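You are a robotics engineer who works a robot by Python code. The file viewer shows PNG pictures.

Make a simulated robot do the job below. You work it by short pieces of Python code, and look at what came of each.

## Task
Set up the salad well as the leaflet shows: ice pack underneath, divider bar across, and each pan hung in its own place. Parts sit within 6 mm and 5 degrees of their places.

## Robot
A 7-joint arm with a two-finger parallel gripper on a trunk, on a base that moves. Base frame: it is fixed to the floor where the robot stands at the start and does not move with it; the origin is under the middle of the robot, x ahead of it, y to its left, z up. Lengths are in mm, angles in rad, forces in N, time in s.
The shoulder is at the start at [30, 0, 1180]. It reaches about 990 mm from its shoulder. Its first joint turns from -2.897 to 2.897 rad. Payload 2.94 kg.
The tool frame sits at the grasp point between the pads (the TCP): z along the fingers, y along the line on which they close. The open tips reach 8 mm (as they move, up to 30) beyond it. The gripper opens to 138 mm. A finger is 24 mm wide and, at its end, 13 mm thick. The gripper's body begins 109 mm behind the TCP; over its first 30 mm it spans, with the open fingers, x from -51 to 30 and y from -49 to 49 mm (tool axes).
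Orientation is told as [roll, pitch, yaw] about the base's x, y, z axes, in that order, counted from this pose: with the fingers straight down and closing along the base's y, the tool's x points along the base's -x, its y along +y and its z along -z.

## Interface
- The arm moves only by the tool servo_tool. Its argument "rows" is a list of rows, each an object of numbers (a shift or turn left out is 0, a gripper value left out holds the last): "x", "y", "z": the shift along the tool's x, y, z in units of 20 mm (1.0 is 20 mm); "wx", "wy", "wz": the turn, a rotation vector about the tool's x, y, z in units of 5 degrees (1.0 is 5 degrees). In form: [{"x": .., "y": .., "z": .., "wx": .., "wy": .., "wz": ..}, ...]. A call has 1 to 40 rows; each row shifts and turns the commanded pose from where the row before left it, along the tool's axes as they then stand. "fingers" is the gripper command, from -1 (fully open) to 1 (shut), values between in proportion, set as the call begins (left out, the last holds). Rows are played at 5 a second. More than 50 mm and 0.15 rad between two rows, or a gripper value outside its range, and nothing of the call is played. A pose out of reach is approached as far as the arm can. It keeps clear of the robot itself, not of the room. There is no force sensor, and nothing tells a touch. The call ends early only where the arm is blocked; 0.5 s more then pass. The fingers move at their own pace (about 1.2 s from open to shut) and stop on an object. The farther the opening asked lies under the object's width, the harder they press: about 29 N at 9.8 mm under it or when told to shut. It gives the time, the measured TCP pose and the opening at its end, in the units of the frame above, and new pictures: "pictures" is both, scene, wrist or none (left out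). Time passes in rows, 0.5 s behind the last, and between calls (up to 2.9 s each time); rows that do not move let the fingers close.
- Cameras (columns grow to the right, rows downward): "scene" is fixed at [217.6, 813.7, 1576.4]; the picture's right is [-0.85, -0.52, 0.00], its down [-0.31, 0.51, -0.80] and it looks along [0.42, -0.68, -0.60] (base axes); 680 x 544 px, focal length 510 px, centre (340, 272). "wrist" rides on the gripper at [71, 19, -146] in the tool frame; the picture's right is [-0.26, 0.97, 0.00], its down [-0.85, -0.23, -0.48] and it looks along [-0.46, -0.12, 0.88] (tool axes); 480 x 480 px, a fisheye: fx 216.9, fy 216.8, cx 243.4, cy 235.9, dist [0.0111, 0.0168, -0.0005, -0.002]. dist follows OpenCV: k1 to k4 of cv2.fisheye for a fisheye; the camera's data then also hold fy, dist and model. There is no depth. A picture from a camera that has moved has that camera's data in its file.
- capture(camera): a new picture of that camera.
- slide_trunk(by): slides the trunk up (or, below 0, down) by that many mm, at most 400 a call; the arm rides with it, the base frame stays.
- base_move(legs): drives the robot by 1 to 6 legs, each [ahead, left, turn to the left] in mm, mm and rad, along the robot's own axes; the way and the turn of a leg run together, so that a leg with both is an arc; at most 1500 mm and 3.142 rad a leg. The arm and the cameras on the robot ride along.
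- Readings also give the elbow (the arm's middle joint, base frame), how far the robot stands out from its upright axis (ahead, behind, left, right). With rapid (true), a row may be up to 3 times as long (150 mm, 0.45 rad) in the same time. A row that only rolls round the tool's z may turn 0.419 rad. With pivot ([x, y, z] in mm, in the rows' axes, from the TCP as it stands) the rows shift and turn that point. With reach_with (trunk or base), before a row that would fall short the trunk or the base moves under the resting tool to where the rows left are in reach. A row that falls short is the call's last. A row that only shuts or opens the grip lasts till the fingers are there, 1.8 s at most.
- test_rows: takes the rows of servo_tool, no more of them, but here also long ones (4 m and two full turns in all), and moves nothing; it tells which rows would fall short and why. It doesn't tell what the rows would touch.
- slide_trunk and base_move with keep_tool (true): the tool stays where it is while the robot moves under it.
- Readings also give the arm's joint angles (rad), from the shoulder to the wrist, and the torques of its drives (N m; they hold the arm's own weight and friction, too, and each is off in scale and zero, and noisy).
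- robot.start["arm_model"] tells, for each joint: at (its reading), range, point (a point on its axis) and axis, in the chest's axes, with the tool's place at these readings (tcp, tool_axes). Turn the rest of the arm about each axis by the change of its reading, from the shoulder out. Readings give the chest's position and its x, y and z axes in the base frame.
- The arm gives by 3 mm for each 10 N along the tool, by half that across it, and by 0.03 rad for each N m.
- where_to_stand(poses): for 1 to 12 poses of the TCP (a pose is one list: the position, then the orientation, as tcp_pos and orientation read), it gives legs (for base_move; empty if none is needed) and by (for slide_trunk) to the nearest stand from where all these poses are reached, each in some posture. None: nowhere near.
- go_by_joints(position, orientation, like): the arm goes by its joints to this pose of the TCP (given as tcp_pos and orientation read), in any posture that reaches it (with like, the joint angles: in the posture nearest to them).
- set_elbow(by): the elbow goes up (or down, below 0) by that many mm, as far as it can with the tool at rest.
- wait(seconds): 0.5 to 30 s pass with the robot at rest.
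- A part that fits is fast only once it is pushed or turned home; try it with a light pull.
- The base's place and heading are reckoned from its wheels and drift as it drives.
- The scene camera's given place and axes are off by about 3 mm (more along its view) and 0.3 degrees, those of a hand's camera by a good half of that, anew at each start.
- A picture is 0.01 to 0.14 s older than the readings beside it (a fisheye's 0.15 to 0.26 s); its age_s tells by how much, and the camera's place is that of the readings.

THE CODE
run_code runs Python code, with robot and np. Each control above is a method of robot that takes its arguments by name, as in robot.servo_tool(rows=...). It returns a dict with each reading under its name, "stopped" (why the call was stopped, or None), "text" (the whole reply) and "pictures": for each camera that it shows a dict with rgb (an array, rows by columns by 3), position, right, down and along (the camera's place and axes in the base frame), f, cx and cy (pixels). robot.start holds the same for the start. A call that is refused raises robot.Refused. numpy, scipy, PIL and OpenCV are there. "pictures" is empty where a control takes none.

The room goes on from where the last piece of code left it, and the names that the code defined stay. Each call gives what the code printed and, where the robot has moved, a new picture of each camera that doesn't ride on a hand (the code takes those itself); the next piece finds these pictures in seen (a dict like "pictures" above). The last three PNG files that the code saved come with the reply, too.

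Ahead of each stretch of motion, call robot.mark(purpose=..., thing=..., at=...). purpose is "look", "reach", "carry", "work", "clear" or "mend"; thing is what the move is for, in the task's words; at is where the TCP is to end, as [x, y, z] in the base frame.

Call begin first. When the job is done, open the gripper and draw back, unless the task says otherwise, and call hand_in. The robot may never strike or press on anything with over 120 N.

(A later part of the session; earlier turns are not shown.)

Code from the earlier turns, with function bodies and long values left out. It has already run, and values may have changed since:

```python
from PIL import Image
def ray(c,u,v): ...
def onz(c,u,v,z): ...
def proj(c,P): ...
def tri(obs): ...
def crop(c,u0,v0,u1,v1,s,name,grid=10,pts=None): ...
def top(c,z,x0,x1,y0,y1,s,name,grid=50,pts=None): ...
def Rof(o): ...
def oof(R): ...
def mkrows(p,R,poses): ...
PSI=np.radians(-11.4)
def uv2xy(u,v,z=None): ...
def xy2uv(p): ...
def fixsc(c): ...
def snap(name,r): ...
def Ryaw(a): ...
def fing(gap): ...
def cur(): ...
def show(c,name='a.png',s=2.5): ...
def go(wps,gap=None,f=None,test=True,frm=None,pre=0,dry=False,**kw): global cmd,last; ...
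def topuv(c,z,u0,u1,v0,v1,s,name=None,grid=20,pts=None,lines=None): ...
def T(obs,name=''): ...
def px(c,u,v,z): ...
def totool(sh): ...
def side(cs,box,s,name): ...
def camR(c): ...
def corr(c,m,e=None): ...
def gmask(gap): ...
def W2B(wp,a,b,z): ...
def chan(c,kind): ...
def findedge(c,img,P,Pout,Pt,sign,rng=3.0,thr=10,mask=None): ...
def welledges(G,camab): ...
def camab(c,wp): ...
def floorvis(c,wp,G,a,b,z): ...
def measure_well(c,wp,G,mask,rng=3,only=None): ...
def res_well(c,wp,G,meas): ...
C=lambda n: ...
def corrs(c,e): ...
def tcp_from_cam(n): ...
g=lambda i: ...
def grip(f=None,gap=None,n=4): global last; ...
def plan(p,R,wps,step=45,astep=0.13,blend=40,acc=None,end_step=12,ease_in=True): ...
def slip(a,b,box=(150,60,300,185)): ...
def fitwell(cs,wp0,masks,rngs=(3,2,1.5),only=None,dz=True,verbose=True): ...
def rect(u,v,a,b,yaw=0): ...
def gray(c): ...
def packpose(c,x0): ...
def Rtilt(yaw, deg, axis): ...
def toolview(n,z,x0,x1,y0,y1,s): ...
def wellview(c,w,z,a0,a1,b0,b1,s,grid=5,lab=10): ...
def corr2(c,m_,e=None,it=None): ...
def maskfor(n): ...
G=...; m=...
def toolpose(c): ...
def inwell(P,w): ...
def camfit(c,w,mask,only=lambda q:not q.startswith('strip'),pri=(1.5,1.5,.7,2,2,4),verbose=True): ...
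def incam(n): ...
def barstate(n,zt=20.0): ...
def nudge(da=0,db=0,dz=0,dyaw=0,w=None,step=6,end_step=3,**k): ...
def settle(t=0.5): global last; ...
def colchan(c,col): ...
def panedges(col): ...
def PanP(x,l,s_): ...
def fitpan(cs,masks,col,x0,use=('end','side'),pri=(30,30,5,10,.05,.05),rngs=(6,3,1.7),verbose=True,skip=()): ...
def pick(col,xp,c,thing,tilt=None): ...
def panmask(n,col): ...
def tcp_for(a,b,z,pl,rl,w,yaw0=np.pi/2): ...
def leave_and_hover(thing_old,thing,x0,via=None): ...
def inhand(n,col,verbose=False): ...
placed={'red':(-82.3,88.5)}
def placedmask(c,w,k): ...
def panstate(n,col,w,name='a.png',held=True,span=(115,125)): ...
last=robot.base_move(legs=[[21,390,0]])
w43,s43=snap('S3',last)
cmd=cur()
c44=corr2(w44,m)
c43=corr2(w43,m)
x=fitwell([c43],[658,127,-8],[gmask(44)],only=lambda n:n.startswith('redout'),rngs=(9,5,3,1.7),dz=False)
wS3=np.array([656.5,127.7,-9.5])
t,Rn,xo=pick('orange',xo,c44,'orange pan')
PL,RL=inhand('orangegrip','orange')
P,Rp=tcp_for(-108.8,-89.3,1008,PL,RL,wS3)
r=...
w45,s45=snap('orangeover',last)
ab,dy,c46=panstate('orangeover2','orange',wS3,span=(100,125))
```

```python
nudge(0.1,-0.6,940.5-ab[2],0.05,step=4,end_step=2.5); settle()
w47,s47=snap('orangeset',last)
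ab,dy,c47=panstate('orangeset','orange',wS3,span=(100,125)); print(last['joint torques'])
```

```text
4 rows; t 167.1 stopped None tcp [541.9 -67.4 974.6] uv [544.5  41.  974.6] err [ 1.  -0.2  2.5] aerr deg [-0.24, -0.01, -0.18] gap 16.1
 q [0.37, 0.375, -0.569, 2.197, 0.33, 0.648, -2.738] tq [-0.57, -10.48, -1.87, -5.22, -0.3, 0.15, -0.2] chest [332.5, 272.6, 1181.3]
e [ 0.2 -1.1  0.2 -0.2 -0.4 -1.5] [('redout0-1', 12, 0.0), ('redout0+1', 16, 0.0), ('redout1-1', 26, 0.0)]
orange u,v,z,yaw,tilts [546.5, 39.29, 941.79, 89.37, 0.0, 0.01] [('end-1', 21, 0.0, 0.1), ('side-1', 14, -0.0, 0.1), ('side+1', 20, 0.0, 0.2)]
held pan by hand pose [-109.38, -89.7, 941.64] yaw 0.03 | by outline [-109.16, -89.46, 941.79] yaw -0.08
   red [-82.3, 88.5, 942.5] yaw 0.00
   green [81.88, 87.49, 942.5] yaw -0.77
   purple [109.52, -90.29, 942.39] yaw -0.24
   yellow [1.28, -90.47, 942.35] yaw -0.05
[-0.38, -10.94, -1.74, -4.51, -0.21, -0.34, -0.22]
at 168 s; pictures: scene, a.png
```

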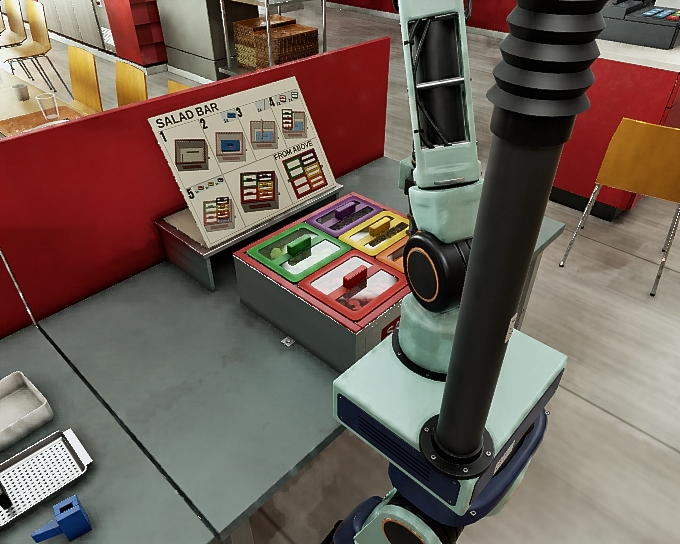

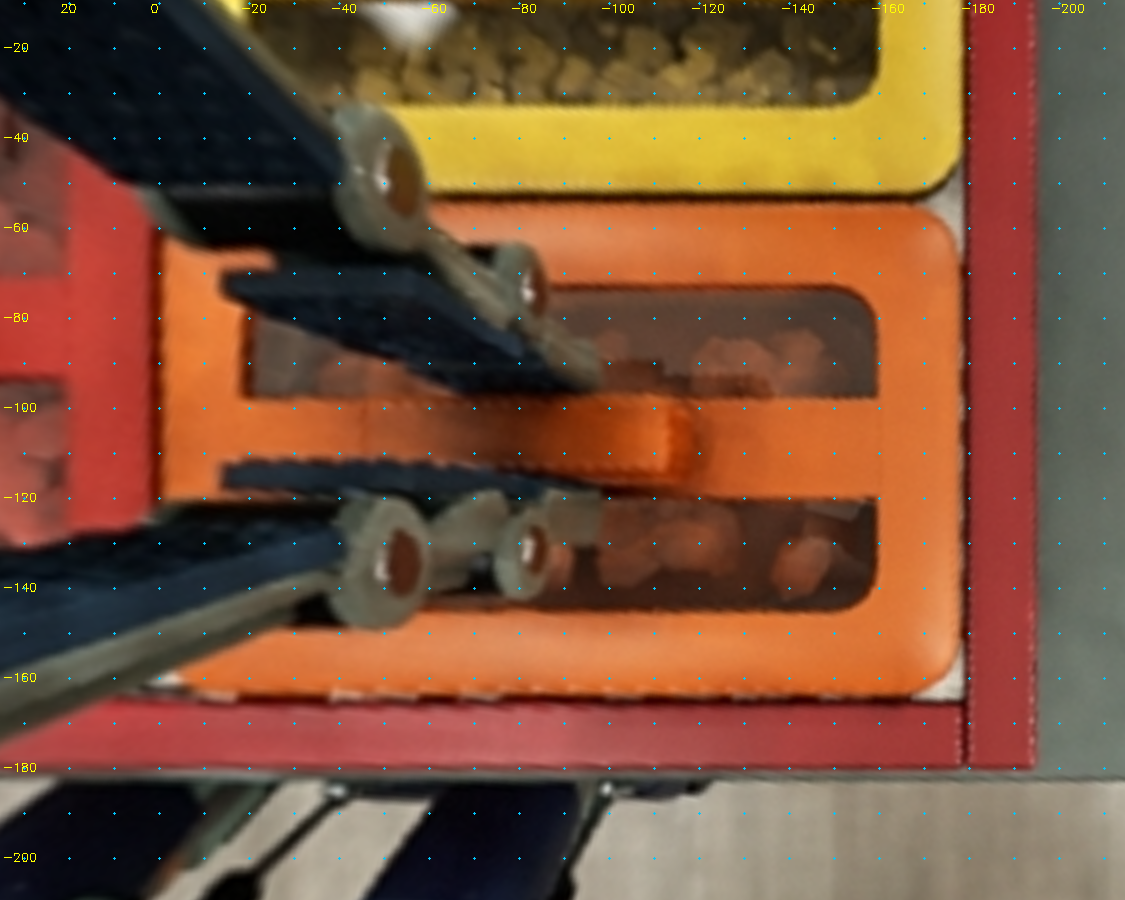

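```python
placed['orange']=(-109.2,-89.5)
here=xy2uv(cmd[0])
robot.mark(purpose='clear',thing='orange pan',at=uv2xy(here[0],here[1],1160).tolist())
grip(gap=44,n=2)
go([(uv2xy(here[0],here[1],1160),cmd[1])],frm=cmd,f=-1.0,step=42,acc=14,end_step=12); settle()
w48,s48=snap('final',last); show(w48,'b.png')
c=camfit(w48,wS3,gmask(138),only=lambda q:q.startswith('redout'))
for cl,(a,b) in placed.items():
    q=xy2uv(W2B(wS3,np.array(a),np.array(b),np.array(942.5)))
    y=fitpan([c],[gmask(138)],cl,[*q,90+np.degrees(wS3[2]*1e-3)],use=('wend','wside'),pri=(30,30,.5,10,.05,.05),rngs=(3,1.5),verbose=False)
    print(cl,inwell(uv2xy(*y[:3]),wS3).round(1).tolist(),'yaw %.2f'%(y[3]-90-np.degrees(wS3[2]*1e-3)))
Image.fromarray(wellview(c,wS3,942,-200,200,-215,215,2.6,grid=0)).save('a.png')
crop(s48,225,180,485,340,5,'c.png')
```

```text
grip t 168.3 gap 43.5 uv [544.7  41.9 971. ] stopped None tq [-0.2, -12.33, -2.11, -5.4, -0.06, 0.03, -0.05]
7 rows; t 170.3 stopped None tcp [ 542.7  -68.2 1159.4] uv [ 545.5   40.4 1159.4] err [ 1.8 -1.  -0.6] aerr deg [0.04, 0.17, -0.07] gap 138.0
 q [0.253, 0.038, -0.634, 1.951, 0.021, 1.162, -2.461] tq [0.17, -7.83, -0.68, -7.97, 0.07, 0.12, -0.09] chest [332.6, 272.3, 1181.2]
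e [ 0.9 -0.2  0.5  1.1 -1.1 -1.8] [('redout0-1', 24, -0.0), ('redout0+1', 14, -0.1), ('redout1-1', 26, 0.0), ('redout1+1', 26, 0.1)]
red [-82.1, 88.6, 942.3] yaw -0.23
green [82.2, 87.4, 942.4] yaw -0.56
purple [110.0, -89.6, 942.5] yaw -0.40
yellow [1.8, -90.2, 942.4] yaw -0.18
orange [-108.8, -89.5, 942.4] yaw -0.07
at 171 s; pictures: scene, b.png, a.png, c.png
```

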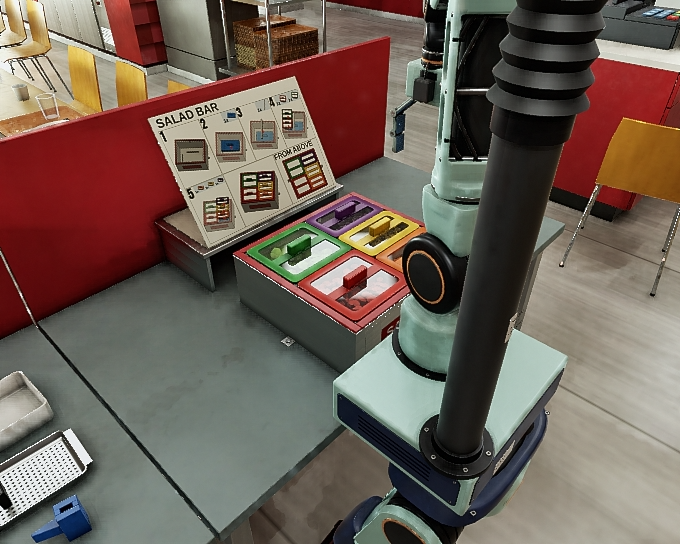

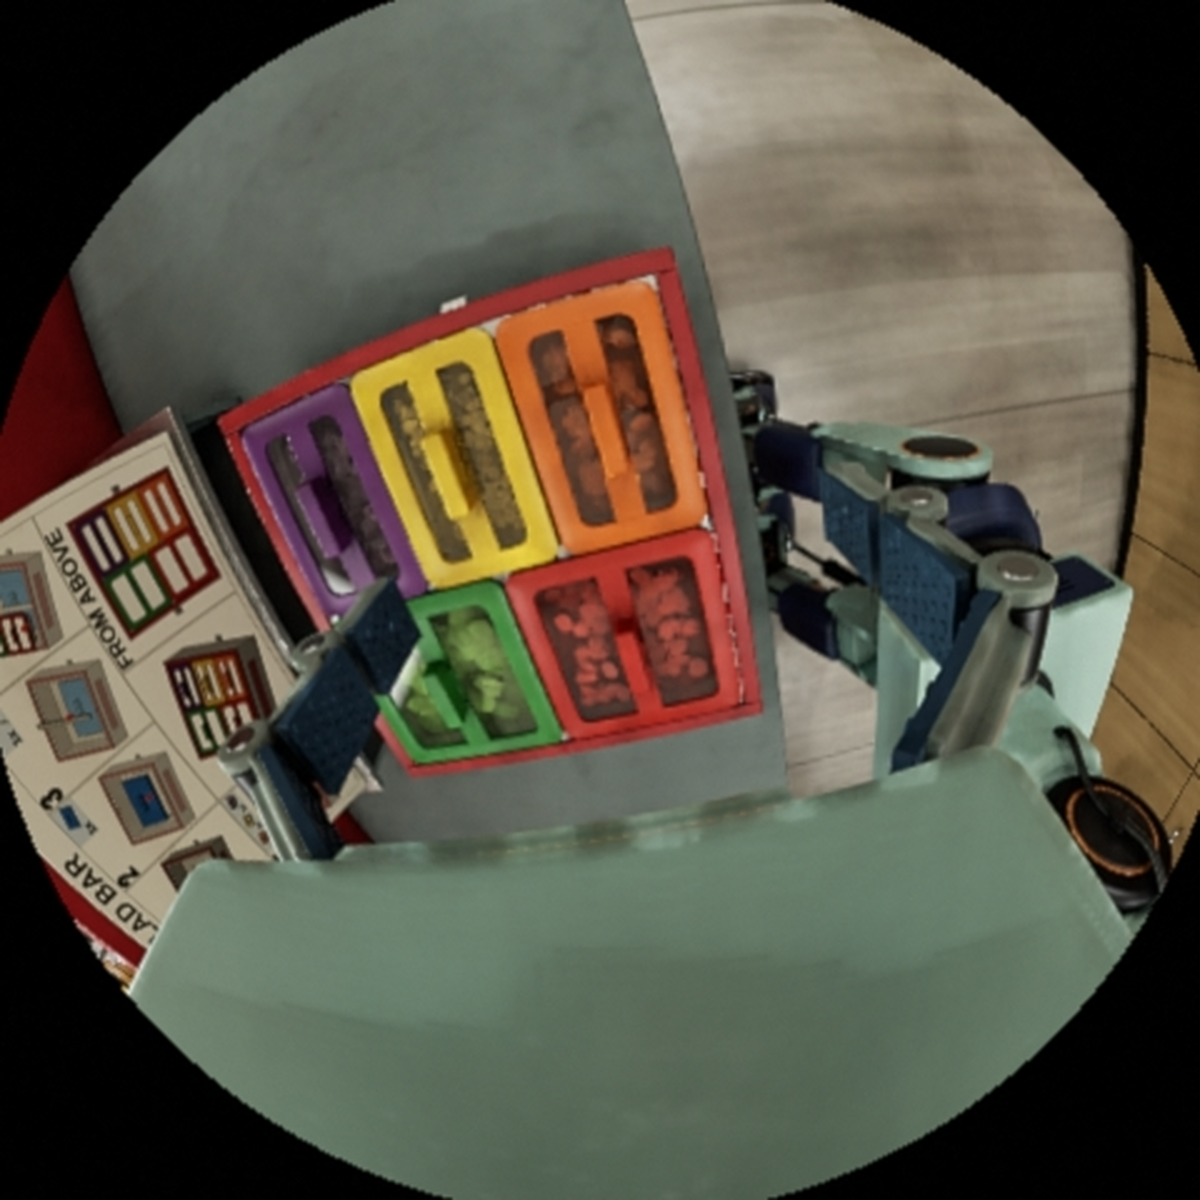

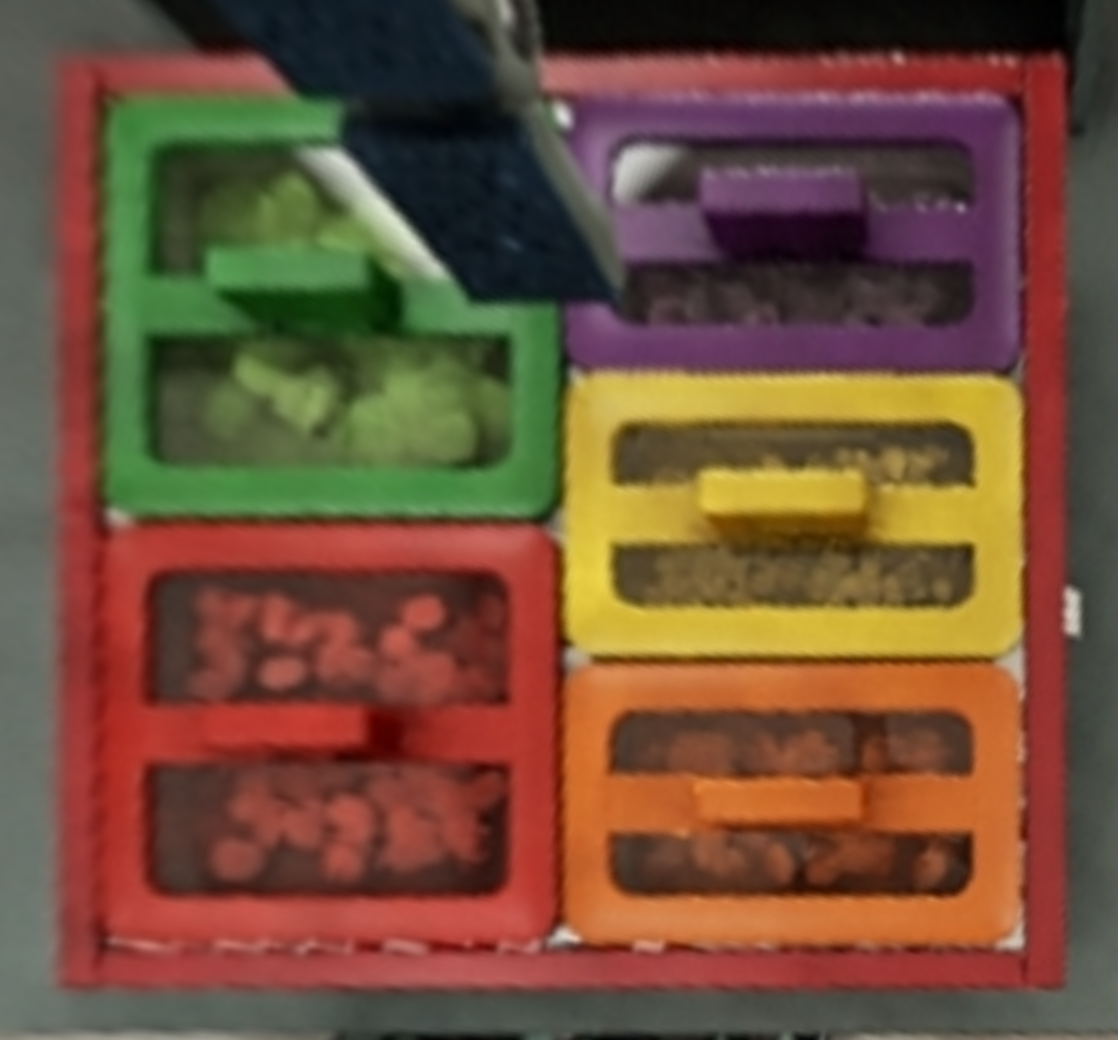

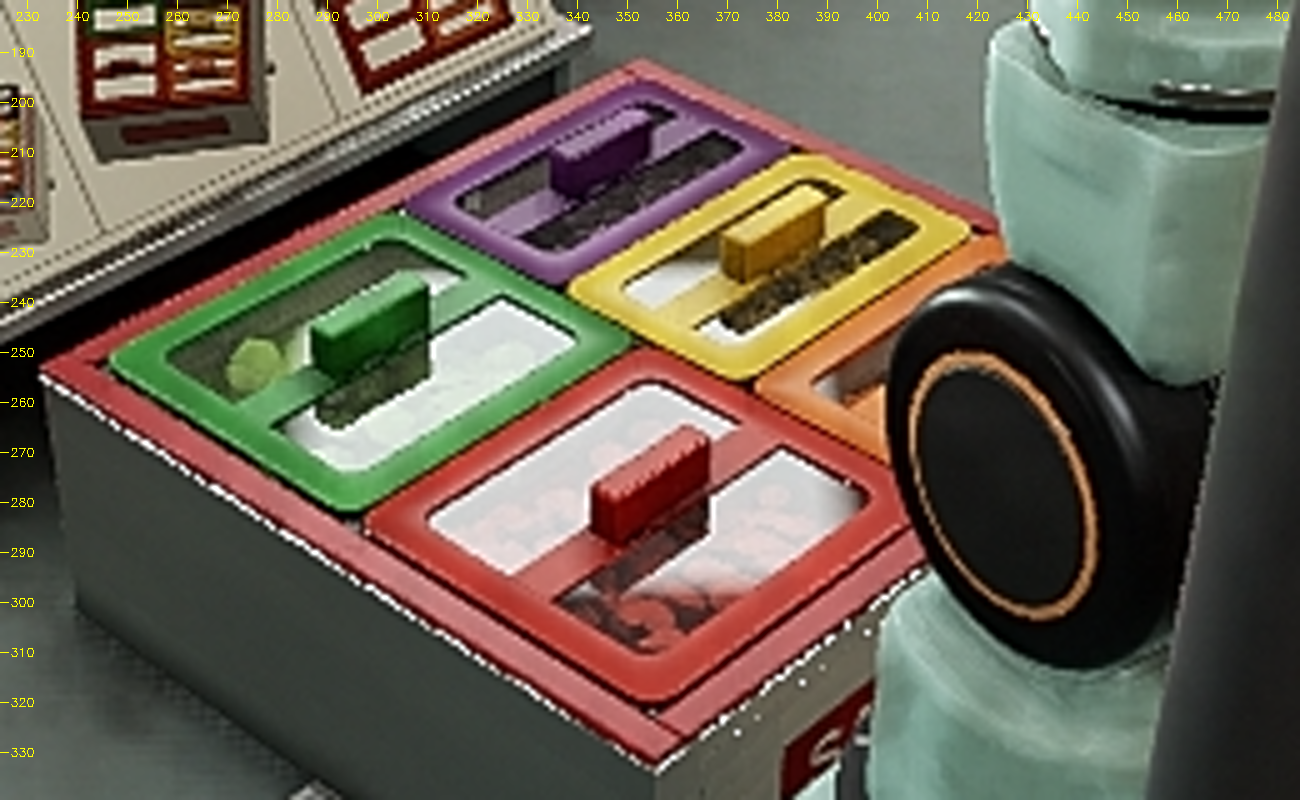

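Request:
hand_in()

```text
Handed in.
```

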